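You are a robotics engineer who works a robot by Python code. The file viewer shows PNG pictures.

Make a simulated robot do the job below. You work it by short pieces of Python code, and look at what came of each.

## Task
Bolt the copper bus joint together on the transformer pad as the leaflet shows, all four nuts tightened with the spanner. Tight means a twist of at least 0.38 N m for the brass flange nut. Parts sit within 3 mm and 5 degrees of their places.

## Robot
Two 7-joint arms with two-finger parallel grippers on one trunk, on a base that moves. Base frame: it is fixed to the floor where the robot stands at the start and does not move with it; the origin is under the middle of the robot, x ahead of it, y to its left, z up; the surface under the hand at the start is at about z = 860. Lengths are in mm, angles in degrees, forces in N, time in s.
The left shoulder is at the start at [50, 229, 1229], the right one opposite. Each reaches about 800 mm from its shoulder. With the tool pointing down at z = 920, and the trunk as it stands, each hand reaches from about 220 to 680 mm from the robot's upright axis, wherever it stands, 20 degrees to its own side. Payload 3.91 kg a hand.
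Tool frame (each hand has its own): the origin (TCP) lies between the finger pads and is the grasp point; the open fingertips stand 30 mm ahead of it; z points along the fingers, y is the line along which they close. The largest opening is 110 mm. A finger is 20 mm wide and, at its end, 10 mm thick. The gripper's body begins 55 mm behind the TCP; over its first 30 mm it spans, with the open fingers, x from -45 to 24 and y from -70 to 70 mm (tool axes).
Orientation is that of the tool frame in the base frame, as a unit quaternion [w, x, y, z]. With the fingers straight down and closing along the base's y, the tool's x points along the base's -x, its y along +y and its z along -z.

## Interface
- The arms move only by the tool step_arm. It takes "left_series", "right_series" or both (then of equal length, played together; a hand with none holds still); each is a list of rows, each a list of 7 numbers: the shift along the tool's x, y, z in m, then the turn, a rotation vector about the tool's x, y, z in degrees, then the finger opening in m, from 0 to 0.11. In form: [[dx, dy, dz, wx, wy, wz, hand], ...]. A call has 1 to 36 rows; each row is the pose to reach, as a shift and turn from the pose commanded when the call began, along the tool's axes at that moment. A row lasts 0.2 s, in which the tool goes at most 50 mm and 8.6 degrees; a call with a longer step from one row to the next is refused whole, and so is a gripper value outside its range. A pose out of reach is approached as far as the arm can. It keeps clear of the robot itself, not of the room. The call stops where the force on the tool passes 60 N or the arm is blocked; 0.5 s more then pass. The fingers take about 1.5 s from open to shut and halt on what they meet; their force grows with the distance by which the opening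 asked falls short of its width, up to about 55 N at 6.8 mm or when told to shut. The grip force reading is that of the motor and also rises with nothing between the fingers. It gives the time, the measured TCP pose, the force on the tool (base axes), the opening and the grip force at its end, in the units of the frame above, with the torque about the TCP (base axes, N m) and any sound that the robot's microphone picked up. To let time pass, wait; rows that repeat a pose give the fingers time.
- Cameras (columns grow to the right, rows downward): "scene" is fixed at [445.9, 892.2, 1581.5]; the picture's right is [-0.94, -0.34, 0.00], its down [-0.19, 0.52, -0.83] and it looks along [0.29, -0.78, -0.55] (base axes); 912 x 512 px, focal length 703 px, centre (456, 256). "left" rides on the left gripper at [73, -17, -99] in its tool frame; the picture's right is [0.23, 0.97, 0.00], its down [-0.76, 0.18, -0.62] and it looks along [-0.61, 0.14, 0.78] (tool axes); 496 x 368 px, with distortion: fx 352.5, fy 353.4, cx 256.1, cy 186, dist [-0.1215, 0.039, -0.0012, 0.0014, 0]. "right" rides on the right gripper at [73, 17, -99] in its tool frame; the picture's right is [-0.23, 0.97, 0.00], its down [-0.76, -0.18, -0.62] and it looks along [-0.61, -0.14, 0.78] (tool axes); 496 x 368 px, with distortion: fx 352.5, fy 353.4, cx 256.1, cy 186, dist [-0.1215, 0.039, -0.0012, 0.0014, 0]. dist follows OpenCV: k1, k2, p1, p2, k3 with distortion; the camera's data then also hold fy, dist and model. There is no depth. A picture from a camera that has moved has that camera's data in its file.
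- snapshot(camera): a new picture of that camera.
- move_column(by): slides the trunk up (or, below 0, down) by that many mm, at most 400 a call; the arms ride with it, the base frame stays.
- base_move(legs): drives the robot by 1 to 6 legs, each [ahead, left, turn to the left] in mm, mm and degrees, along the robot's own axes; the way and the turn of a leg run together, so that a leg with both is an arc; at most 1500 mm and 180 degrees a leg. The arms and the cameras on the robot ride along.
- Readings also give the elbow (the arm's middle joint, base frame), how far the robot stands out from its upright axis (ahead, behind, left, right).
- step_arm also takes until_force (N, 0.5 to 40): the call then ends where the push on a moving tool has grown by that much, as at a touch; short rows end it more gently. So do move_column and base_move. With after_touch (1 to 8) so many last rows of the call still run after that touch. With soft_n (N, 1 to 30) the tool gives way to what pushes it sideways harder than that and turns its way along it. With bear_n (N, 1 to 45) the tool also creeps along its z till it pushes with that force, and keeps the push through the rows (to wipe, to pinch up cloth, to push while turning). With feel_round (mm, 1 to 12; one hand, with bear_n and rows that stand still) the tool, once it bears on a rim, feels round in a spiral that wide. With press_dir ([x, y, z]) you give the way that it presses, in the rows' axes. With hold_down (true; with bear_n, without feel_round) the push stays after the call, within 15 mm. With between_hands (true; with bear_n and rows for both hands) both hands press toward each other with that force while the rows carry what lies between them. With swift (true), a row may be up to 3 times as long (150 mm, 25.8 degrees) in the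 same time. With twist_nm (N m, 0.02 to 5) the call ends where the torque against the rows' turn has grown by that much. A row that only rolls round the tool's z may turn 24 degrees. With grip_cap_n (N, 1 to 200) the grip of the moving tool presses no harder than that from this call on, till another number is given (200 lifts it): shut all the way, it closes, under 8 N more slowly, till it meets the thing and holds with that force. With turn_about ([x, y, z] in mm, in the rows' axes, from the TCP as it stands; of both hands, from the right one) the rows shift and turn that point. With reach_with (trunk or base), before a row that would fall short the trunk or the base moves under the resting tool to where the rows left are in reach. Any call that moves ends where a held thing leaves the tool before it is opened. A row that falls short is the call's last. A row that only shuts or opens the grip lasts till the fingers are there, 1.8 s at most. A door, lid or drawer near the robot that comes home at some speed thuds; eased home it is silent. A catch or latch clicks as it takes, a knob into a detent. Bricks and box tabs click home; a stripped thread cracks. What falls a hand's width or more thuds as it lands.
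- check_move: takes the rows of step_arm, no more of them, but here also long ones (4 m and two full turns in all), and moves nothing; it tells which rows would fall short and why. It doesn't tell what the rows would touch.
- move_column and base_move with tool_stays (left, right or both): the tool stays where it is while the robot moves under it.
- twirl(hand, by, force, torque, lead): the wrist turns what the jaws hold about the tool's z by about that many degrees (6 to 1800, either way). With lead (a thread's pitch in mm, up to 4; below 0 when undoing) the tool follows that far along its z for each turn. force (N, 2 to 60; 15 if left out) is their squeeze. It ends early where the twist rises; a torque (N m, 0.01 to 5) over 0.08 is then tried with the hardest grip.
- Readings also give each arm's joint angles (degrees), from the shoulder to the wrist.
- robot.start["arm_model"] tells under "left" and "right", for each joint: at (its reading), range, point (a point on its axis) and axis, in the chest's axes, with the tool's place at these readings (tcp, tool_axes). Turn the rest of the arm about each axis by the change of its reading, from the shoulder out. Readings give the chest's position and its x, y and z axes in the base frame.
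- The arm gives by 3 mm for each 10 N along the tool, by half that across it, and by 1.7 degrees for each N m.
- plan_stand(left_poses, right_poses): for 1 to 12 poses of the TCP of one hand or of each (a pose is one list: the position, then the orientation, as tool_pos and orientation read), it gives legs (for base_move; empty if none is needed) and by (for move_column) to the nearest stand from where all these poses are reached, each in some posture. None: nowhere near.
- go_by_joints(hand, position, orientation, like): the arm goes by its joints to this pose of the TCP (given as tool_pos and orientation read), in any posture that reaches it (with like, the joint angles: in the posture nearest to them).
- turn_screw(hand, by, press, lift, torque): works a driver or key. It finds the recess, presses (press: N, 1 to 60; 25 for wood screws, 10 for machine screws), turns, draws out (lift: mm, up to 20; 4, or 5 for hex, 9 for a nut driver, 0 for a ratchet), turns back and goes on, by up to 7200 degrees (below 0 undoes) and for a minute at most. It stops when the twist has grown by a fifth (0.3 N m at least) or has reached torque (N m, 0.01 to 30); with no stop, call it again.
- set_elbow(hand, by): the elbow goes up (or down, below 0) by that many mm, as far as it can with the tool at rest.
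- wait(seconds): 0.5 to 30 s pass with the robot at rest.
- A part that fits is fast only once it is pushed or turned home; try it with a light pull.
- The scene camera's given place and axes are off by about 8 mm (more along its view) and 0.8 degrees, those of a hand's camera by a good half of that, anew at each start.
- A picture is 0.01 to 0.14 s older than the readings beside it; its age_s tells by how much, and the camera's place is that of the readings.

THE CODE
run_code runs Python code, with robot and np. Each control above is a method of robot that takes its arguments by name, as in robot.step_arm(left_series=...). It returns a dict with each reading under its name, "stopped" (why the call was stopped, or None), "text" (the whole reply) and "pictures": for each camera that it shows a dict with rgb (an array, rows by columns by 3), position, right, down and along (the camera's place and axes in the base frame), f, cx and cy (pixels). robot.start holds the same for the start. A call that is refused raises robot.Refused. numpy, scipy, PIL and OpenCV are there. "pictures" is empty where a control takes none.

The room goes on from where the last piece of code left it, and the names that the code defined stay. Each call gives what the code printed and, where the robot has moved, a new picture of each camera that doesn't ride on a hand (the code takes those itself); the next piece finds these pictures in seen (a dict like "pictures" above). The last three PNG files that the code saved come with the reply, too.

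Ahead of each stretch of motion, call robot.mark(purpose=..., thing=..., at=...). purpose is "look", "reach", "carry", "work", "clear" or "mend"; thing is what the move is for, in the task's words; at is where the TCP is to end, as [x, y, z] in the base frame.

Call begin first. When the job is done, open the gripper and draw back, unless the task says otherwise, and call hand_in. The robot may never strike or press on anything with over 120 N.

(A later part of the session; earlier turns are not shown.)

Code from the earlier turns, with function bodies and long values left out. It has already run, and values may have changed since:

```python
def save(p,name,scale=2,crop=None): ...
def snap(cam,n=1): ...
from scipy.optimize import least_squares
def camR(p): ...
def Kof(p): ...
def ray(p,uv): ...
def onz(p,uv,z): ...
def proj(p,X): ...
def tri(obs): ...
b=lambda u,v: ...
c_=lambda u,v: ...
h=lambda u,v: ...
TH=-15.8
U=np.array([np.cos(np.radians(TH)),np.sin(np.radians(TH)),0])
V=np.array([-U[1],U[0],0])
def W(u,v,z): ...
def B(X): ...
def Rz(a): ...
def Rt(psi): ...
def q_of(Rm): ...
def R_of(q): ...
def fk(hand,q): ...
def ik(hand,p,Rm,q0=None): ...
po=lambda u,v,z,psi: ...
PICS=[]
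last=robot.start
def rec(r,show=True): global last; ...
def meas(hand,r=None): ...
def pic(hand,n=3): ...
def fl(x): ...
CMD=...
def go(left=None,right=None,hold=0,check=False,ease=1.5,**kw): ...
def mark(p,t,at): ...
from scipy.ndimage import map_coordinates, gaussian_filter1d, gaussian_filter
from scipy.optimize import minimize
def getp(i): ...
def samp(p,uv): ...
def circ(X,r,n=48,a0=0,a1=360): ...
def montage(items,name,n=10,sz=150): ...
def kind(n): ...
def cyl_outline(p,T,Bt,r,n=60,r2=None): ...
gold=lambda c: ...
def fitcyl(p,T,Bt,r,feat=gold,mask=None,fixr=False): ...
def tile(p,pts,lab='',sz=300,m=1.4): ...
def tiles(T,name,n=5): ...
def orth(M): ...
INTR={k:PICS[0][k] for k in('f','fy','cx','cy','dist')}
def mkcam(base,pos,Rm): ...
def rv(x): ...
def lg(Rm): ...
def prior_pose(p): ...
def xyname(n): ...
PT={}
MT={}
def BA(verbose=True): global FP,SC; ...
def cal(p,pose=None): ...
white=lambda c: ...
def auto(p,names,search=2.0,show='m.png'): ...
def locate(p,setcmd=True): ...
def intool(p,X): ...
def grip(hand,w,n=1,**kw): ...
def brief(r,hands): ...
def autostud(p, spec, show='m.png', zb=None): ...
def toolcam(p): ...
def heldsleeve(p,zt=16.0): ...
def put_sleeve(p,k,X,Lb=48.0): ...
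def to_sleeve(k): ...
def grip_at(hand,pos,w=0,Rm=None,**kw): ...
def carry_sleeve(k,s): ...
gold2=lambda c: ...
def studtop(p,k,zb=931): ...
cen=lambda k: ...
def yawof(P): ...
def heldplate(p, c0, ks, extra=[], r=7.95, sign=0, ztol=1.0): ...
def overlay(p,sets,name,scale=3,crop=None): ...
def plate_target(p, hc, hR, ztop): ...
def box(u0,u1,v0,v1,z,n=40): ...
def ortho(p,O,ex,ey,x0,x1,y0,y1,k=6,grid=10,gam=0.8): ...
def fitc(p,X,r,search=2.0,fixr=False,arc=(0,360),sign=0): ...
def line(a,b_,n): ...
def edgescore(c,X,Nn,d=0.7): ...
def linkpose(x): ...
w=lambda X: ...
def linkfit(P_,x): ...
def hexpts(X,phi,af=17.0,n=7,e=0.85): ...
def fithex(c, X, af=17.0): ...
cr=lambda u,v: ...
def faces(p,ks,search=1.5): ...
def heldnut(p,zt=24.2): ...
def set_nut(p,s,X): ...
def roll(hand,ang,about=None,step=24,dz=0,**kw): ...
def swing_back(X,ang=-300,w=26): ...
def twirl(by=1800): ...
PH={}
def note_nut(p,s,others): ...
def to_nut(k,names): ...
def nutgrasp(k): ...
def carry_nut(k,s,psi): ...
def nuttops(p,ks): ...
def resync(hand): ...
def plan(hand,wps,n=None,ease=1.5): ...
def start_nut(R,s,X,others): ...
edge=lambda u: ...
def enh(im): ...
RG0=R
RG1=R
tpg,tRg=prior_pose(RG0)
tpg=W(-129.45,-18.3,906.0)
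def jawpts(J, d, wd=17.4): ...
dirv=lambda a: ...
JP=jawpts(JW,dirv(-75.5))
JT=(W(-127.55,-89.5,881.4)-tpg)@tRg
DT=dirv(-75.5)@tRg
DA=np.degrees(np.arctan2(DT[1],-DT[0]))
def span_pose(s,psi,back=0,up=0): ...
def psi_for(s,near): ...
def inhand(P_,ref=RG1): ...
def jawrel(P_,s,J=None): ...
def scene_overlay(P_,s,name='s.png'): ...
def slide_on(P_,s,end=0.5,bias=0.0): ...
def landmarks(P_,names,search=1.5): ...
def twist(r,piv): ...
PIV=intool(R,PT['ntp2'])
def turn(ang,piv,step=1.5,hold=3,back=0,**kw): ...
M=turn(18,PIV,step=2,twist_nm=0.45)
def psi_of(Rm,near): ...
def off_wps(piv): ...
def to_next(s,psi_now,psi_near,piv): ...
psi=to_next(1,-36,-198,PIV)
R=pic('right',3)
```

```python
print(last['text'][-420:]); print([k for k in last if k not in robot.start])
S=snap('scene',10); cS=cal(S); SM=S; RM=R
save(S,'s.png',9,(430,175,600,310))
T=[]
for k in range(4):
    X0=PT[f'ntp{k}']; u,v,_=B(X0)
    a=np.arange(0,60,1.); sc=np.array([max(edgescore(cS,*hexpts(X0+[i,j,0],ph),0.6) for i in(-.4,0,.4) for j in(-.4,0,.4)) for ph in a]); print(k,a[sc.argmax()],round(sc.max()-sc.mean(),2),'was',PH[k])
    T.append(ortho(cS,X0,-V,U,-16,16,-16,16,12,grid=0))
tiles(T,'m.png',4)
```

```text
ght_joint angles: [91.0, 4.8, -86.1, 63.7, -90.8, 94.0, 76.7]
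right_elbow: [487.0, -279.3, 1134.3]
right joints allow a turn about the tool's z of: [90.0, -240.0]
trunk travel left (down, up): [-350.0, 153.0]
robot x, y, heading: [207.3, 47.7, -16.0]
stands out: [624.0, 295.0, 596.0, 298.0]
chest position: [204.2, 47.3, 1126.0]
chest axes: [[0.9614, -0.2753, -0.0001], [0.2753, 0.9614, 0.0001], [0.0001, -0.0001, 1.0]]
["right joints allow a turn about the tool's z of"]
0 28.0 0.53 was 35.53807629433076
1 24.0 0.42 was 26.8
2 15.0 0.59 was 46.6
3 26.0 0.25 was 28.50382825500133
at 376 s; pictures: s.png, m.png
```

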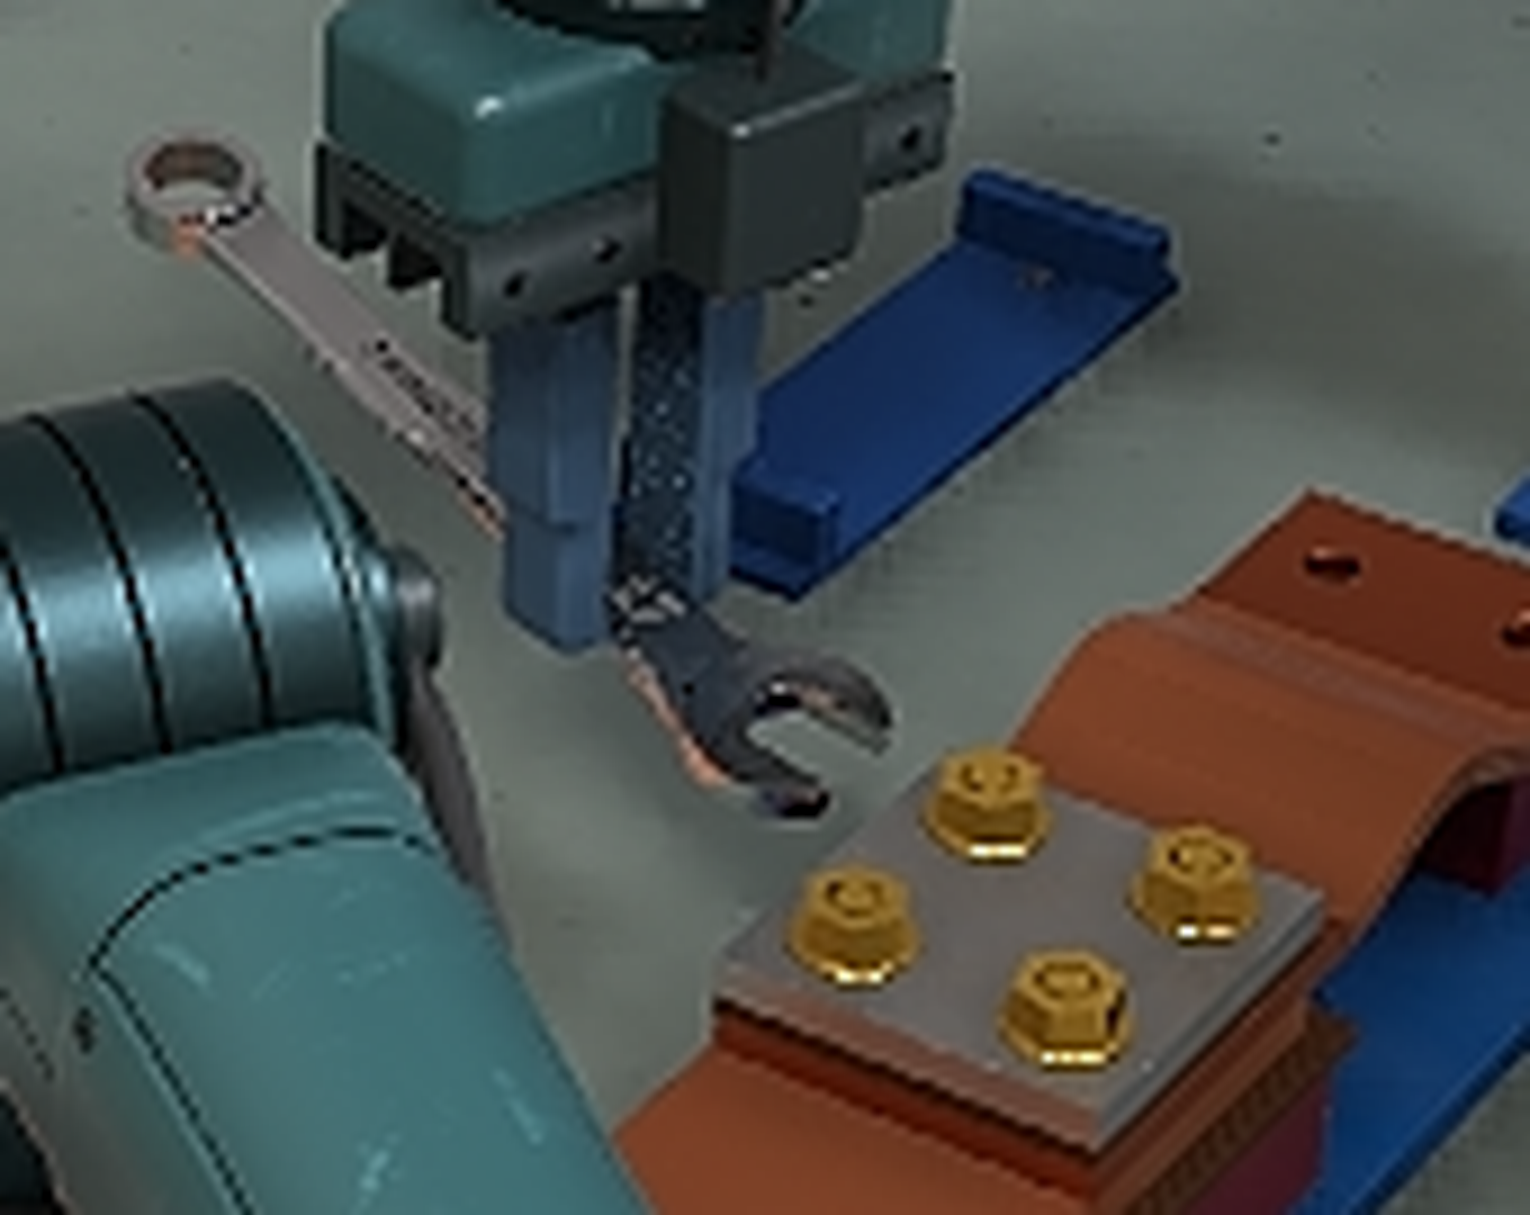

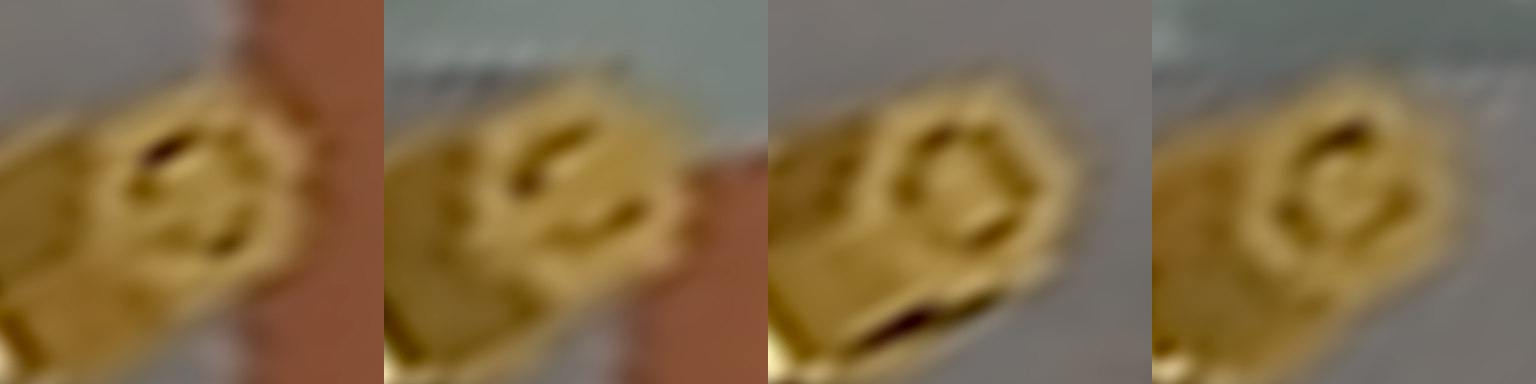

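```python
sp=lambda x,u,z=884.3:(W(u,-x,z)-tpg)@tRg      # spanner points in the first grip's tool frame
JT0,DT0=JT.copy(),DT.copy(); PIV0=PIV.copy()
HO=[(sp(42.7,-133.4),(750,417)),(sp(47.9,-133.4),(757,447)),(sp(51,-133.5),(765,467)),(sp(54.2,-126),(822,477)),(sp(46.3,-126),(808,417)),(sp(13.3,-126.3),(742,231)),(sp(13.3,-131.2),(707,242)),(sp(105.2,-132.7),(843,671)),(sp(87,-137.2),(797,618))]
SO=[(sp(-95.2,-128.4,886.9),(197,172)),(sp(99.8,-115.7),(893,715)),(sp(105.2,-132.7),(830,793))]
tp,tR=prior_pose(RM); hcam=mkcam(INTR,*MT['right']); C0=np.array([0,0,24.7])
def mv(x,X): return (np.array(X)-C0)@rv(x[3:6]).T+C0+x[:3]
def res(x):
    e=[(proj(hcam,mv(x,X))-(np.array(q)/3-.5))/0.7 for X,q in HO]+[(proj(cS,tp+x[6:9]+tR@mv(x,X))-(np.array(q)/9+[429.5,174.5]))/0.4 for X,q in SO]
    return np.r_[np.concatenate(e),x[6:9]/.55]
s=least_squares(res,np.r_[15,0,0,0,15,0,0,0,0.]); XS=s.x; print(XS,s.fun.round(1),np.sqrt(np.diag(np.linalg.inv(s.jac.T@s.jac))))
print('jaw',mv(XS,JT0),'shank mid',mv(XS,[[-26,0,24.7],[-16,0,24.7],[-6,0,24.7]]))
```

```text
[21.68 -0.38 -1.63 -5.4  10.2  -0.36 -0.65 -0.29  0.22] [ 0.3  1.8  1.4  0.2 -0.1 -2.  -0.9 -3.   0.1  6.8  1.  -0.3 -1.2 -1.7  0.2  0.2 -0.2 -1.6 -0.6  0.4 -2.2  3.3  1.2 -3.2 -1.2 -0.5  0.4] [0.28 0.18 0.55 1.95 0.25 0.27 0.36 0.51 0.51]
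jaw [-48.34   3.08  35.41] shank mid [[-3.91  0.   27.66]
 [ 5.94 -0.14 25.9 ]
 [15.78 -0.29 24.13]]
at 376 s; pictures: none, as the robot has not moved
```

```python
JP0=(JP+0.2*U-0.5*V-tpg)@tRg
edges0=np.array([sp(x,np.interp(x,xs,us),882.5) for xs,us in (([-20,20,45,55,69],[-120.3,-120,-119.8,-119.2,-117.6]),([-20,20,45,55,73],[-137.3,-138.4,-139.4,-140.3,-143.6])) for x in np.arange(-20,70,3.)])
ring0=np.array([sp(-95.2+r_*np.cos(a),-128.4+r_*np.sin(a),886.9) for r_ in(9.3,13.3) for a in np.linspace(0,6.28,24)])
overlay(RM,[proj(hcam,mv(XS,JP0)),proj(hcam,mv(XS,[X for X,q in HO])),proj(hcam,mv(XS,edges0))],'m.png',6.5,(180,0,310,235))
w_=lambda X:tp+XS[6:9]+mv(XS,X)@tR.T
overlay(SM,[proj(cS,w_(JP0)),proj(cS,w_(ring0)),proj(cS,w_(edges0))],'s.png',14,(438,183,540,272))
overlay(PICS[RM['id']-2],[proj(hcam,JP0),proj(hcam,[X for X,q in HO]),proj(hcam,edges0)],'m2.png',6.5,(180,0,310,235))
```

```text
at 376 s; pictures: m.png, s.png, m2.png
```

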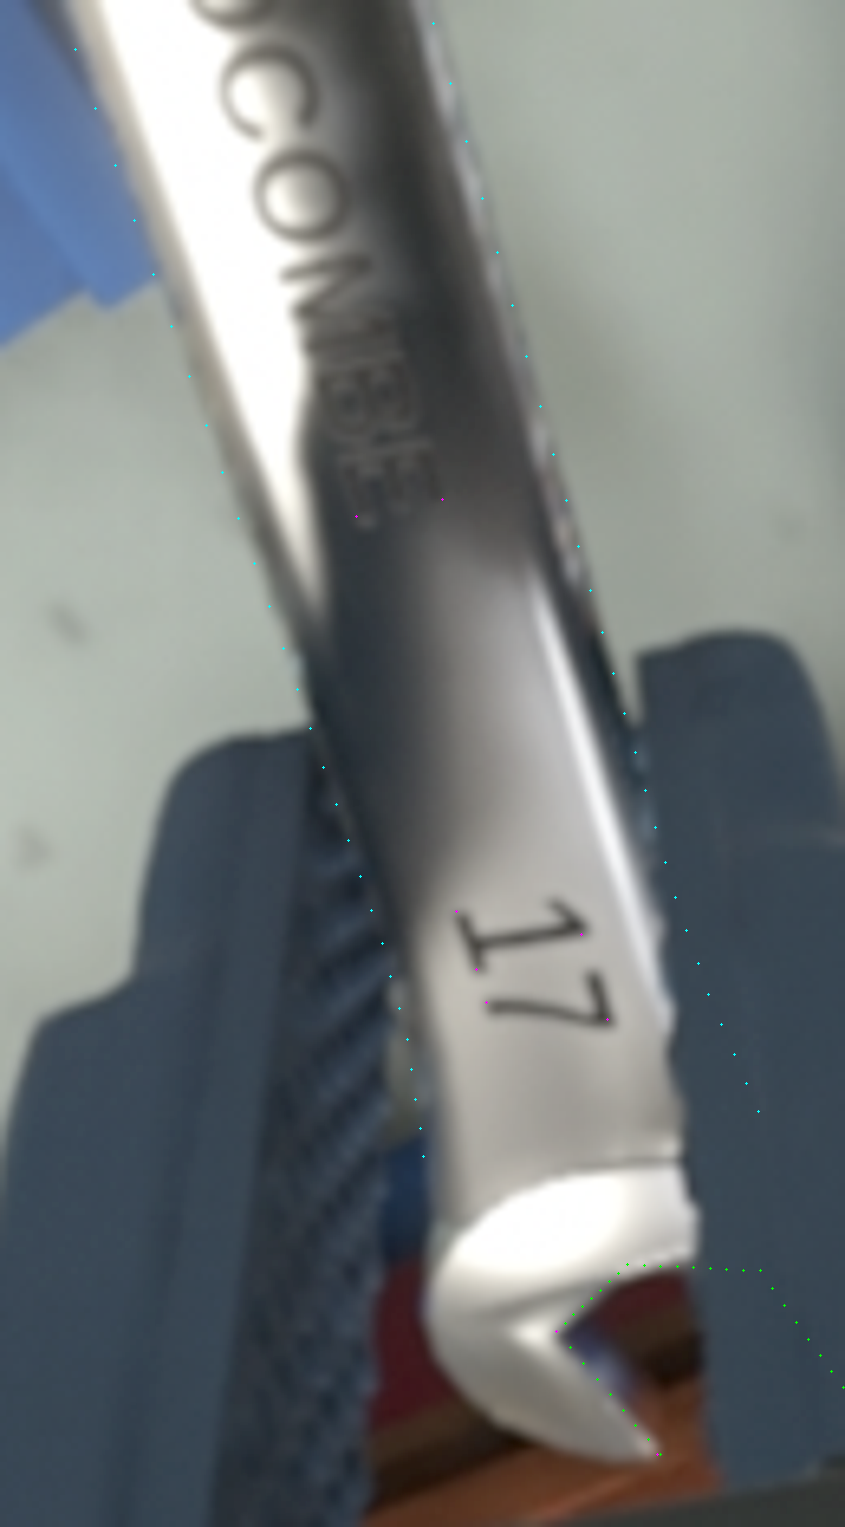

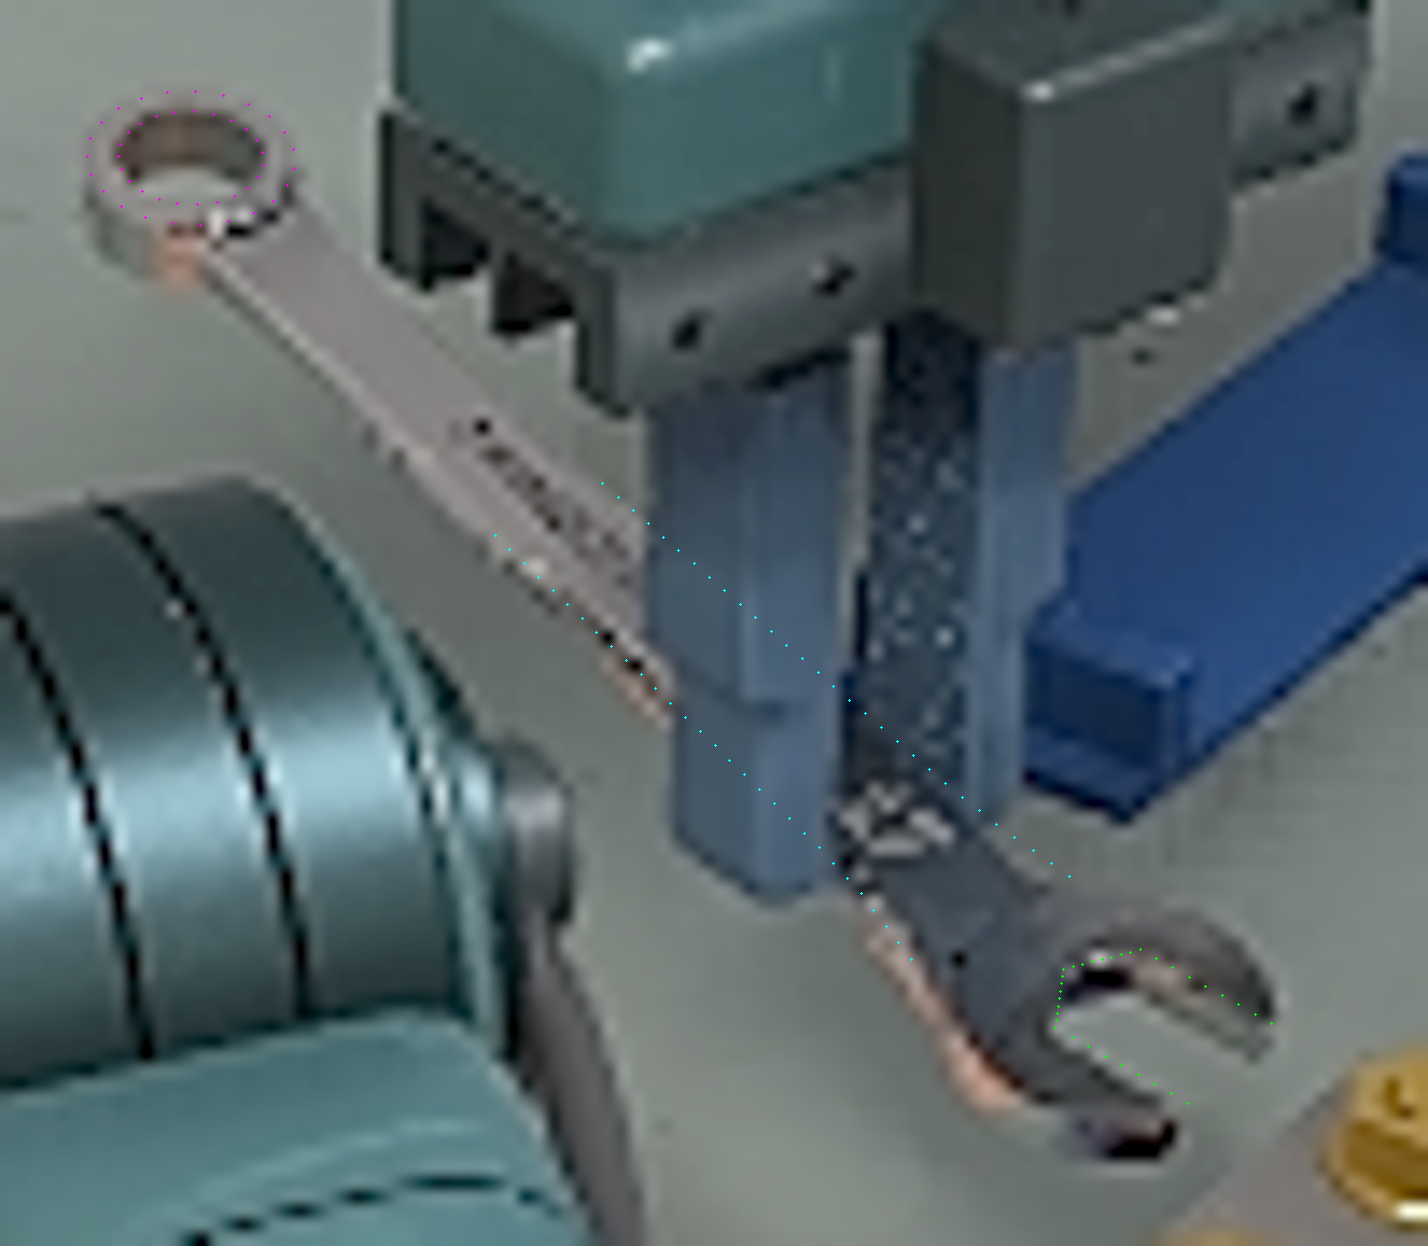

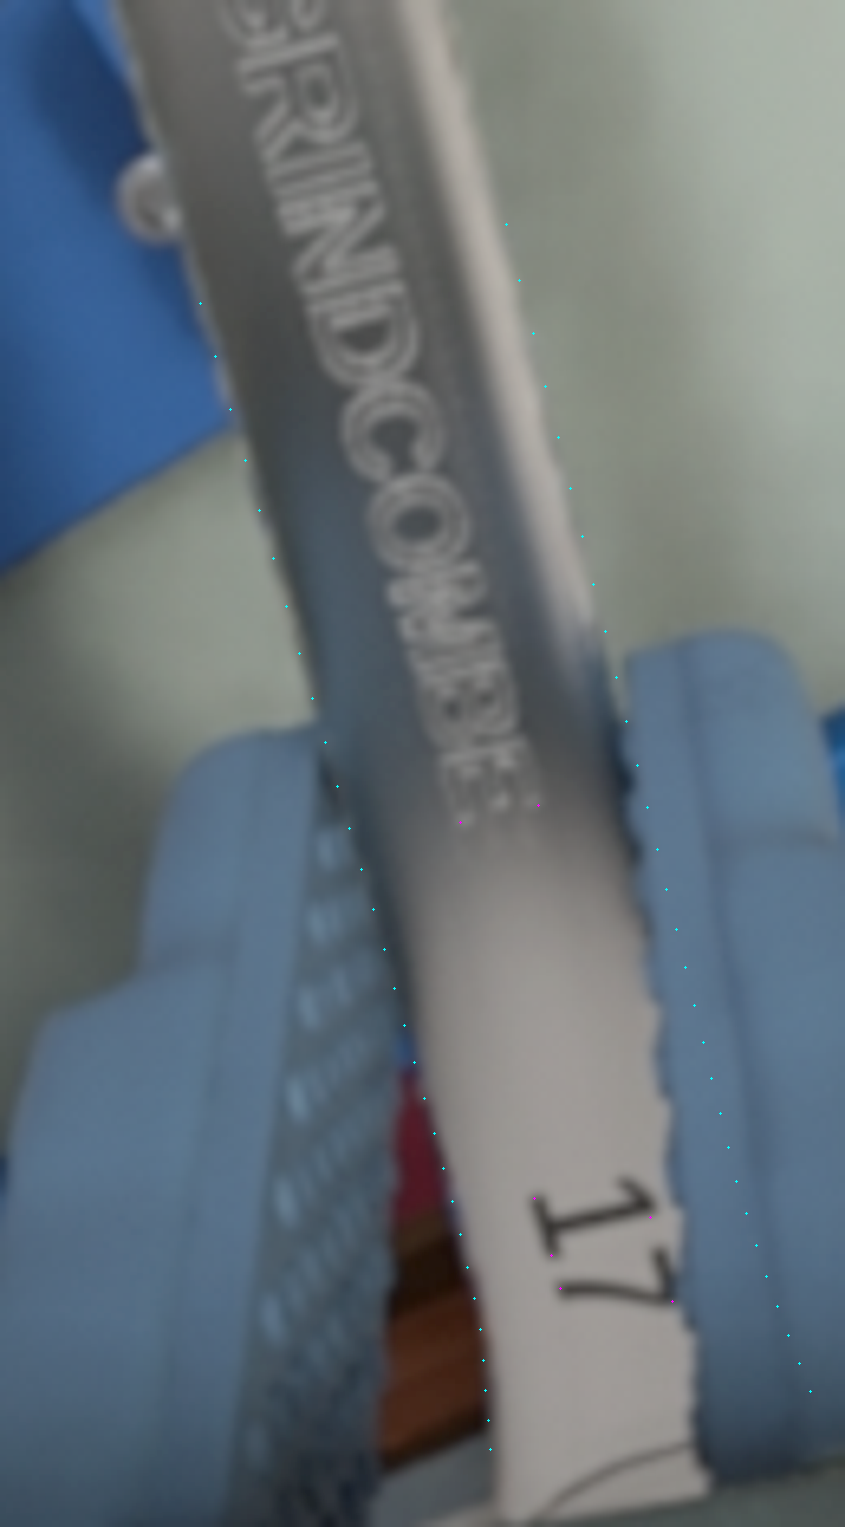

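```python
XU=XS.copy(); XU[3]=-2.5
Rp=Rt(-90.45)@rv(XU[3:6]).T; pp_=tpg+tRg@C0+22*V-Rp@(C0+XU[:3]); print(B(pp_),lg(Rt(-90).T@Rp))
p=CMD['right'][0].copy(); mid=W(0,-32,1012)
mark('mend','spanner',mid)
go(right=[(p+[0,0,38],None,0,14),(mid,Rt(-142),0,25)],ease=2)
R=pic('right',3); save(R,'r.png',3,(0,0,496,280))
c=cal(R)
for k in range(4): X,ph,af=fithex(c,PT[f'ntp{k}']); print(k,proj(c,X),ph,af)
```

```text
[-128.21  -13.61  907.81] [  2.54 -10.19   0.8 ]
t378.8 right B[   0.48  -32.18 1013.5 ] d[ 0.48 -0.18  1.5 ] dR[-0.25  0.07 -0.05] F[-0.4, 0.0, -1.7] T[-0.02, 0.04, 0.0] w19.1 g55.2 q[94, 11, -82, 91, -86, 100, 43] ch1126.0
0 [217.7  120.13] 26.45096855508232 16.651037760399788
1 [249.97  50.01] 27.369284638339266 16.932189071585633
2 [135.47  87.79] 11.7858721651568 16.787089824044767
3 [157.68   8.68] 26.970441267377957 17.01211510275861
at 379 s; pictures: scene, r.png
```

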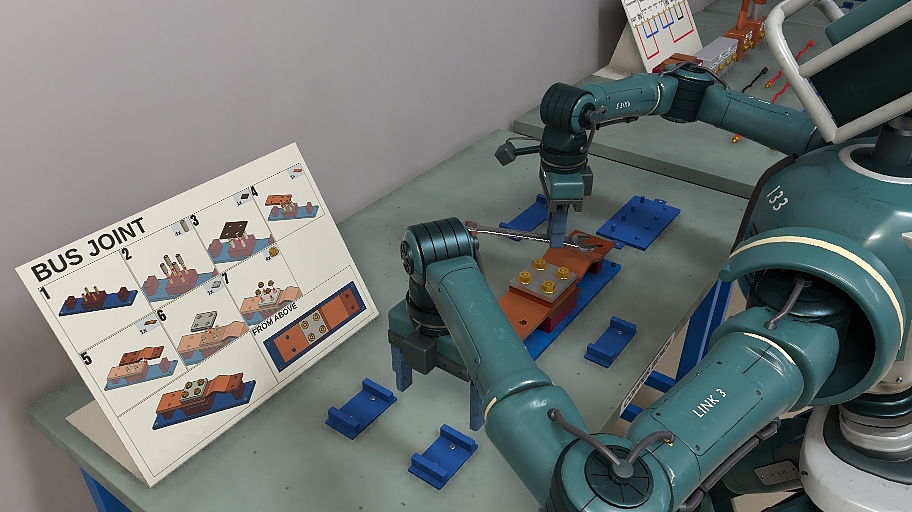

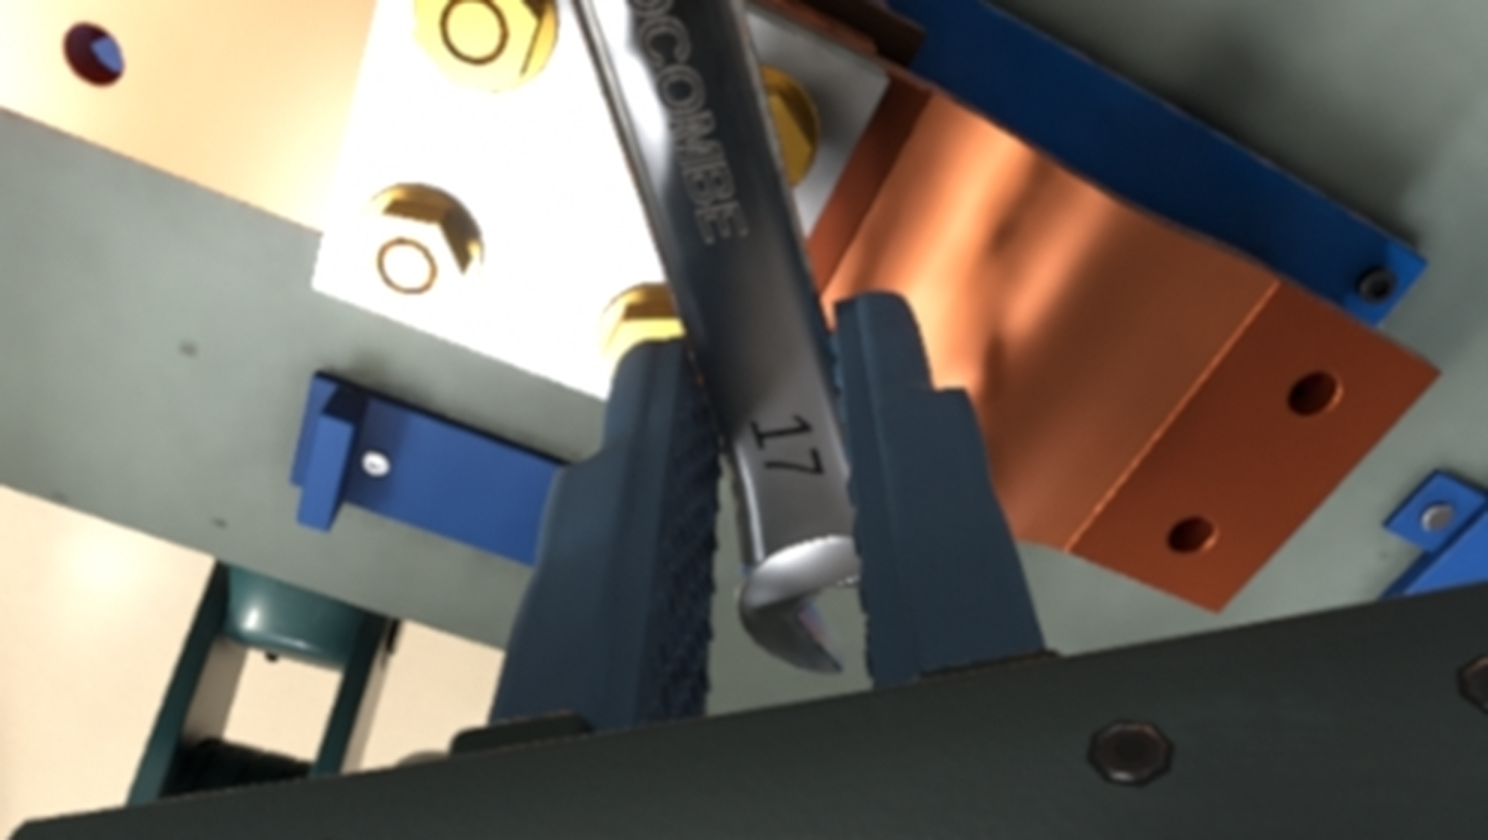

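```python
PH[2]=11.8
mark('mend','spanner',pp_)
go(right=[(pp_+[0,0,62],Rp,0,28),(pp_+[0,0,12],Rp,0,18),(pp_+[0,0,7],Rp,0,5)],ease=2)
R=pic('right',3); save(R,'r.png',3,(0,0,496,280))
tp,tR=prior_pose(R); S=snap('scene',6); cS=cal(S); w_=lambda X:tp+mv(XS,X)@tR.T
overlay(S,[proj(cS,w_(JP0)),proj(cS,w_(ring0)),proj(cS,w_(edges0))],'s.png',10,(555,290,665,395))
print(B(w_([[-35,0,27.1],[42,0,27.1]])))
```

```text
t381.7 right B[-127.14  -13.84  914.3 ] d[ 1.07 -0.23 -0.51] dR[-0.15  0.14 -0.3 ] F[0.1, -0.7, -1.0] T[-0.04, -0.02, -0.01] w19.1 g54.8 q[91, 2, -96, 107, -85, 93, 16] ch1128.0
[[-128.8   -31.71  885.03]
 [-128.05   45.28  884.7 ]]
at 382 s; pictures: scene, r.png, s.png
```

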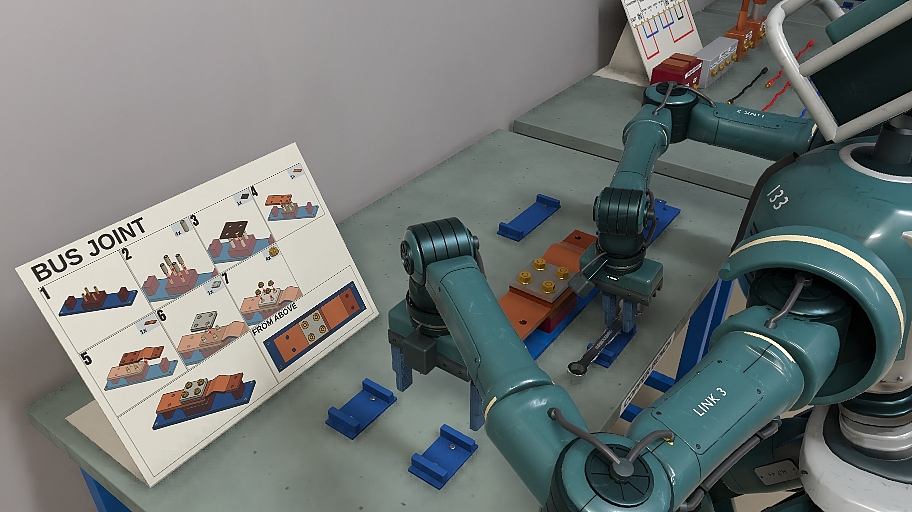

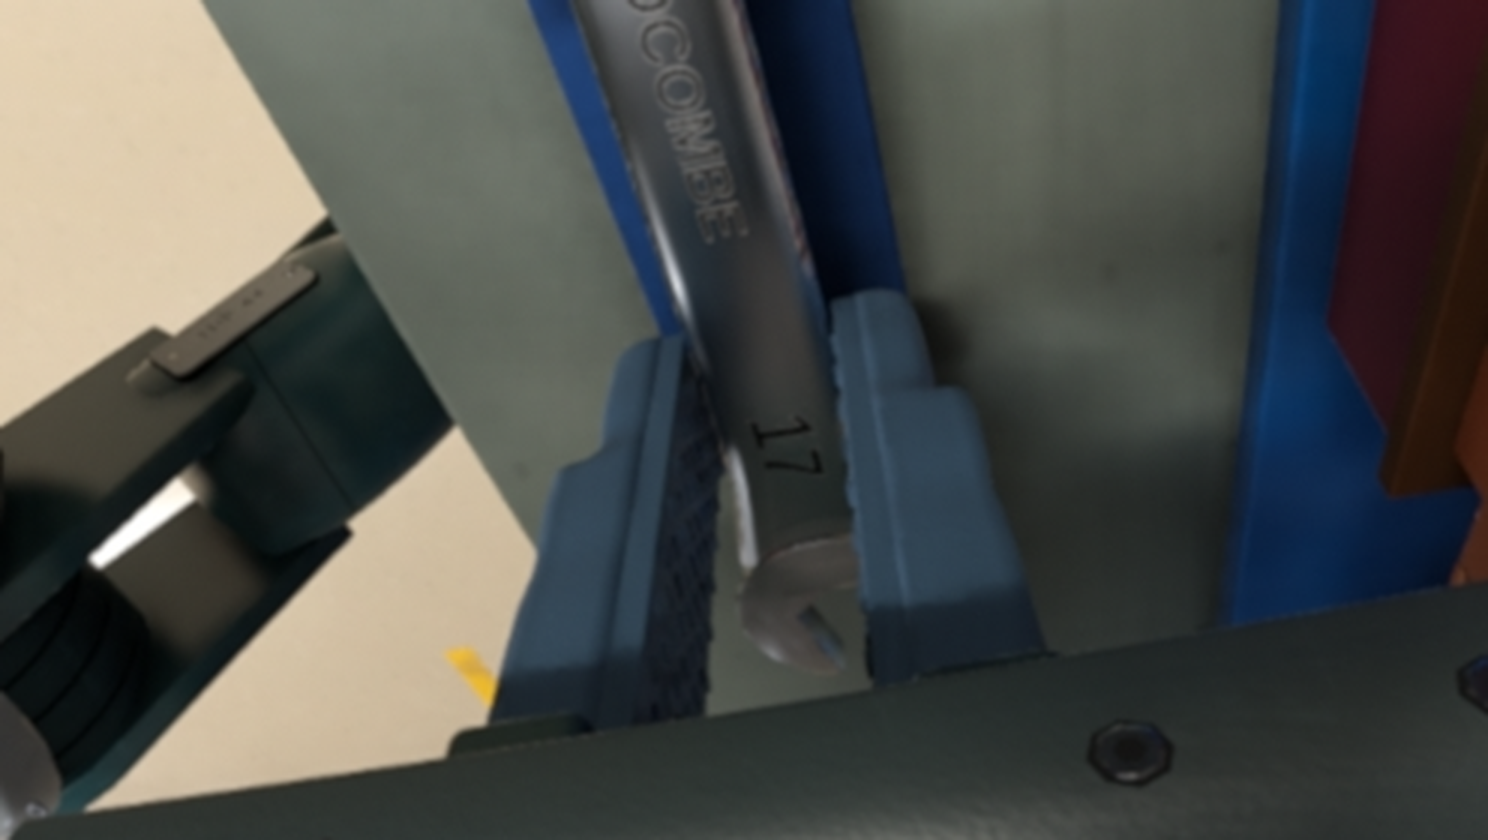

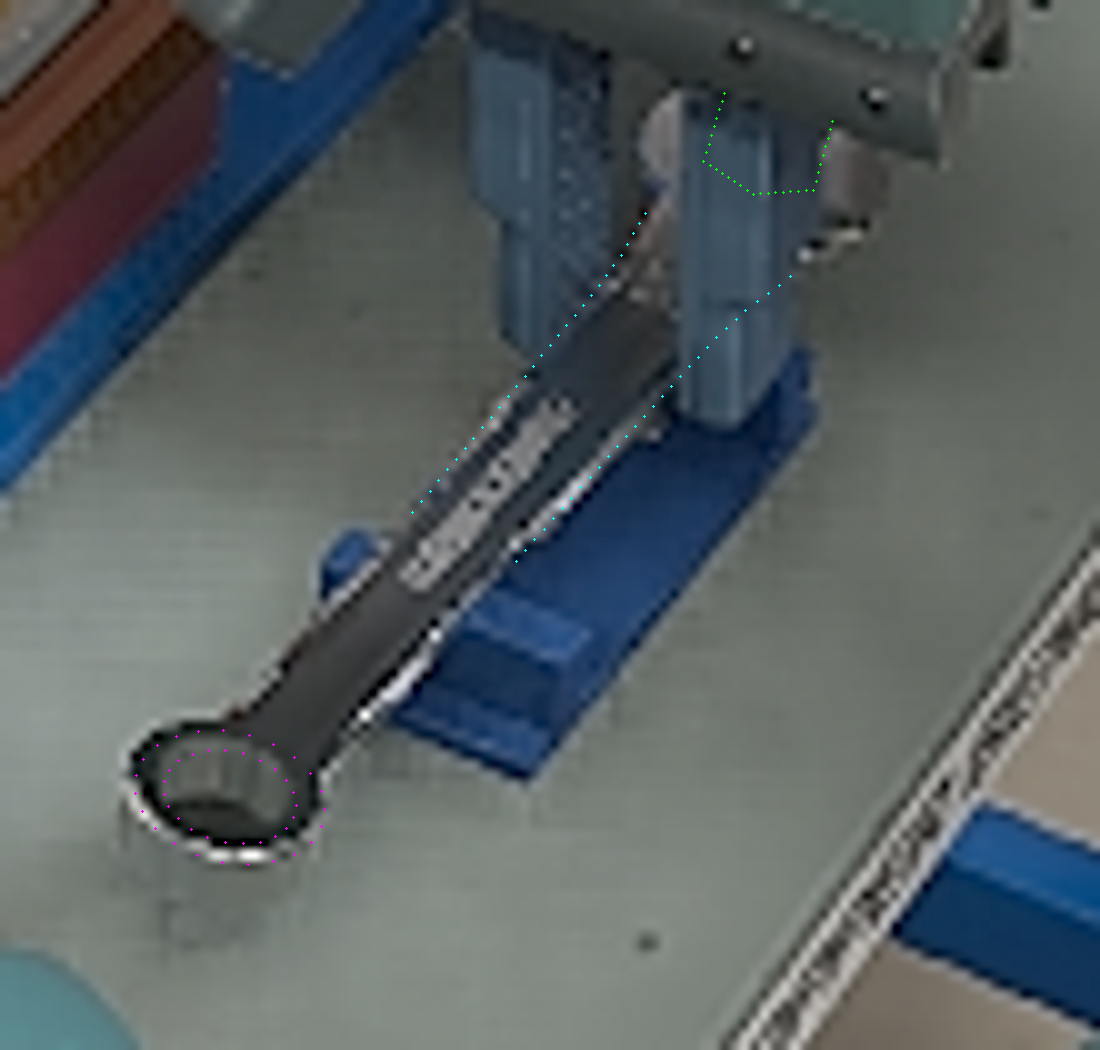

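```python
p=CMD['right'][0]-0.6*U
mark('mend','spanner',p-[0,0,6.8])
r=go(right=[(p-[0,0,6.8],None,0,1.6)],ease=1,until_force=3)
assert r['right_force'][2]>-0.9
grip('right',32)
CMD['right'][0]=(CMD['right'][0]+0.8*U+meas('right')[0])/2
g=tpg+22*V; g[2]=904.3; mark('mend','spanner',g)
go(right=[(g,Rt(-90.35),32,8)])
R=pic('right',5); RG2=R; inhand(R,RG0); save(R,'r.png',3,(0,0,496,280))
```

```text
t383.4 right B[-127.14  -13.84  908.5 ] d[ 1.67 -0.23  0.49] dR[-0.15  0.14 -0.3 ] F[0.1, -0.4, -0.6] T[-0.03, 0.0, 0.02] w19.1 g55.0 q[91, 2, -97, 107, -86, 93, 16] ch1128.0
   >> stopped in row 6 (right hand): the force on the tool changed by as much as was asked; the commanded pose now lies on the row's line, as far along as the tool got {'stopped in row 6 (right hand)': "the force on the tool changed by as much as was asked; the commanded pose now lies on the row's line, as far along as the tool got"}
   (CMD position reset to the reading)
t384.1 right B[-127.01  -13.91  909.  ] d[ 0.12 -0.07  0.5 ] dR[-0.17 -0.14  0.3 ] F[-0.2, 0.5, 0.1] T[-0.02, 0.01, 0.02] w31.9 g0.0 q[91, 2, -97, 107, -86, 93, 15] ch1128.0
   >> None {'left_mean force': [-0.13, 0.32, -0.02], 'right_mean force': [0.2, 0.03, 0.01]}
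t385.2 right B[-132.48    3.56  903.8 ] d[-3.03 -0.14 -0.5 ] dR[-0.18  0.44 -0.27] F[-0.1, 0.0, 0.4] T[0.06, -0.04, 0.0] w31.9 g0.1 q[89, 5, -96, 112, -93, 85, 18] ch1128.0
in hand: shifts [-0.47  3.6   0.95 -1.63  3.36  0.99] turn about tool z 0.20, jaw dy 3.22
at 385 s; pictures: scene, r.png
```

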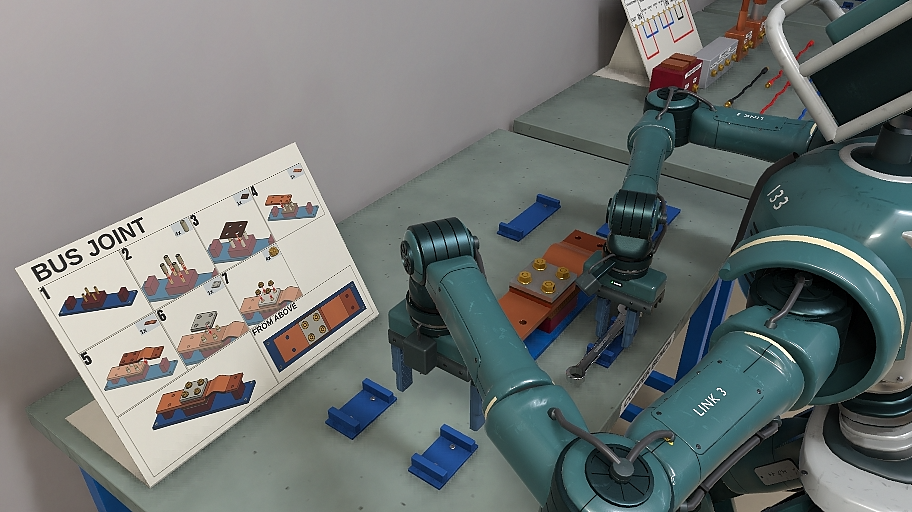

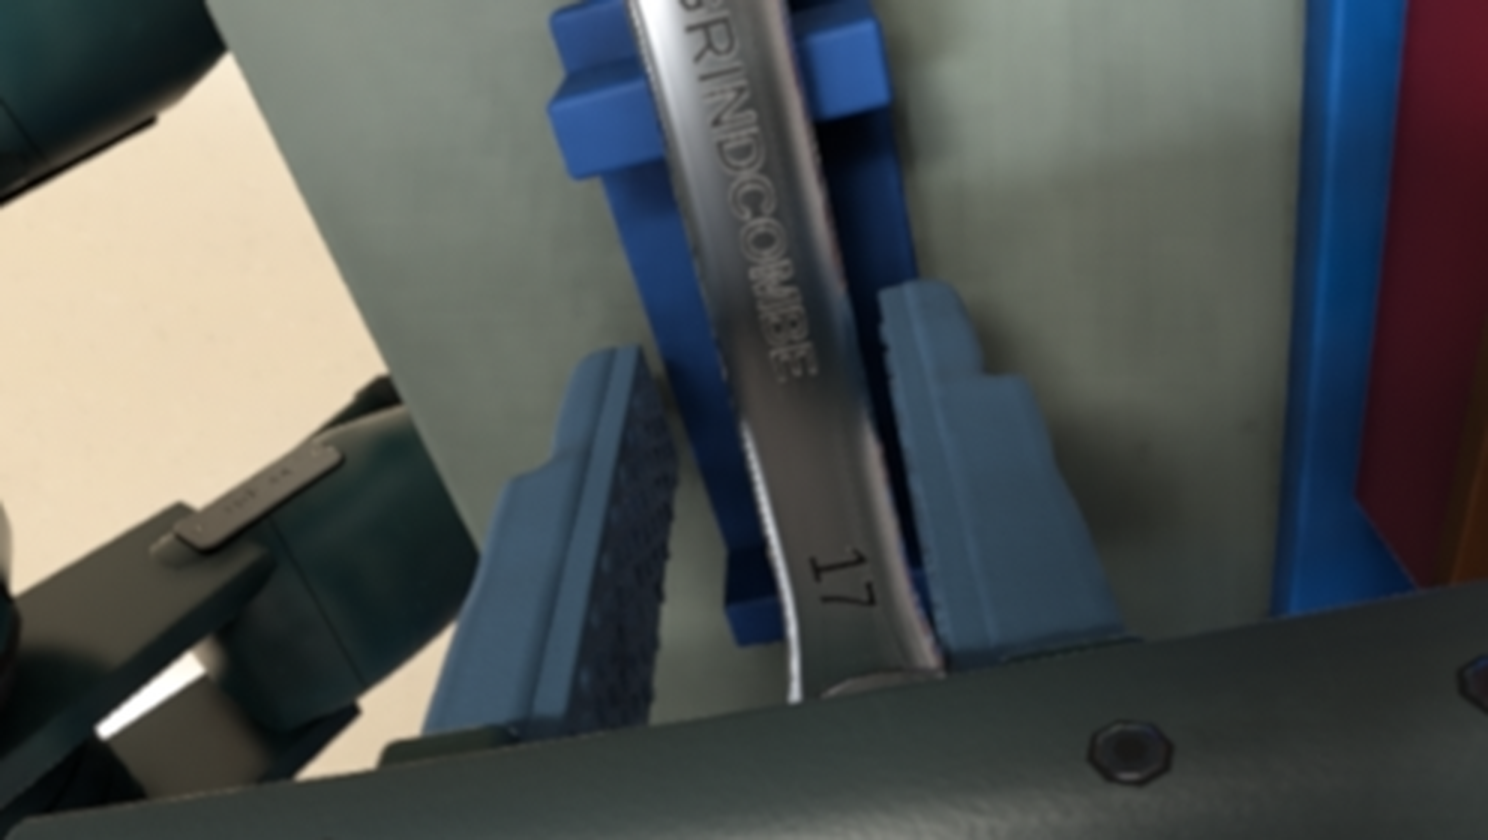

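```python
tp,tR=prior_pose(R); CMD['right'][0]=tp.copy(); CMD['right'][1]=rv([-0.1,0.25,0])@CMD['right'][1]
r=grip_at('right',tp+3.2*tR[:,1],0,Rt(-90.35))
if r['right_finger_force']<40: r=grip('right',0)
R=pic('right',5); RG3=R
def inhand2(P_,ref):
    out=[]
    for x0,x1,y0,y1 in ((30,46,-5,5),(-40,-22,-1,6)):
        f=lambda Q,dx,dy:gaussian_filter(samp(Q,proj(toolcam(Q),np.stack(np.meshgrid(np.arange(x0,x1,.25)+dx,np.arange(y0,y1,.25)-dy,[-21.7]),-1)[:,:,0])).mean(-1),1)
        hp=lambda a:(lambda d:d/d.std())(a-gaussian_filter(a,5)); a=hp(f(ref,0,0))
        sc=lambda d:-np.mean(a*hp(f(P_,*d)))
        d0=min(((i,j) for i in np.arange(-3,3.1,.5) for j in np.arange(-2,2.1,.5)),key=sc)
        s=minimize(sc,d0,method='Nelder-Mead',options=dict(xatol=.01,initial_simplex=np.array(d0)+[[0,0],[.2,0],[0,.2]])); out.append(np.r_[s.x,-s.fun])
    o=np.array(out); cam=MT['right'][0]; A0=np.array([[38,0,21.7],[-31,-2.5,21.7]]); A1=A0+o*[1,1,0]
    k=np.linalg.norm(A0[0]-A0[1])/np.linalg.norm(A1[0]-A1[1]); A1=cam+(A1-cam)*k
    an=lambda A:np.degrees(np.arctan2(*(A[0]-A[1])[1::-1])); yaw=an(A1)-an(A0); t=A1[1]-Rz(yaw)@A0[1]
    print('in hand',o.ravel(),'yaw %.2f'%yaw,t); return yaw,t
yaw,t=inhand2(R,RG1); tpg2,tRg2=prior_pose(R); print(B(tpg2),lg(tRg2@Rt(-90.35).T),lg(tRg@Rt(-90.35).T))
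seat=PIV0-0.3*DT0     # where the nut sat in the jaw the first time
JT=Rz(yaw)@seat+t; DT=Rz(yaw)@DT0; DA=np.degrees(np.arctan2(DT[1],-DT[0])); print(JT,DA)
assert abs(t[2]+2)<1.5 and abs(yaw)<1.5
ZJ=940.2
psi=psi_for(1,-198); tg,Rm=span_pose(1,psi,24); d=dirv(psi+DA); p=CMD['right'][0]; up=tg+[0,0,26]-5*d
a=[(p+[0,0,30],None,0,18),(W(-112,0,988),Rt(-96),0,35),(up,Rm,0),(tg+[0,0,3]-4*d,Rm,0,12),(tg,Rm,0,3)]
go(check=True,right=a); mark('carry','spanner to the next flange nut',tg); go(right=a)
R=pic('right',3); inhand(R,RG3); save(R,'r.png',3,(0,0,496,280)); scene_overlay(R,1)
```

```text
t385.7 right B[-127.81    2.49  904.  ] d[ 1.57 -0.35  0.27] dR[-0.02 -0.16 -0.36] F[0.1, -0.1, 1.2] T[0.01, -0.01, -0.06] w17.8 g55.0 q[89, 5, -96, 111, -93, 85, 17] ch1128.0
in hand [-0.34  0.18  0.92 -1.64 -0.61  0.99] yaw 0.60 [ 0.28  0.07 -2.33]
[-127.58    2.27  903.36] [-0.1  -0.14 -0.34] [-0.11 -0.06 -0.11]
[-72.21   2.62  22.38] 14.358739752625496
21 every row is in reach
t390.3 right B[113.15 -41.04 963.7 ] d[2.29 0.61 1.12] dR[-0.1  -0.33  0.22] F[-0.6, 0.5, -1.1] T[-0.03, 0.03, 0.0] w17.8 g55.0 q[94, 4, -92, 63, -85, 90, 76] ch1128.0
in hand: shifts [-0.03 -0.24  0.75 -0.07  0.17  0.98] turn about tool z -0.34, jaw dy 0.41
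jaw: back 26.53 side -0.52 z 940.78 angle off 0.2
at 390 s; pictures: scene, r.png, s.png
```

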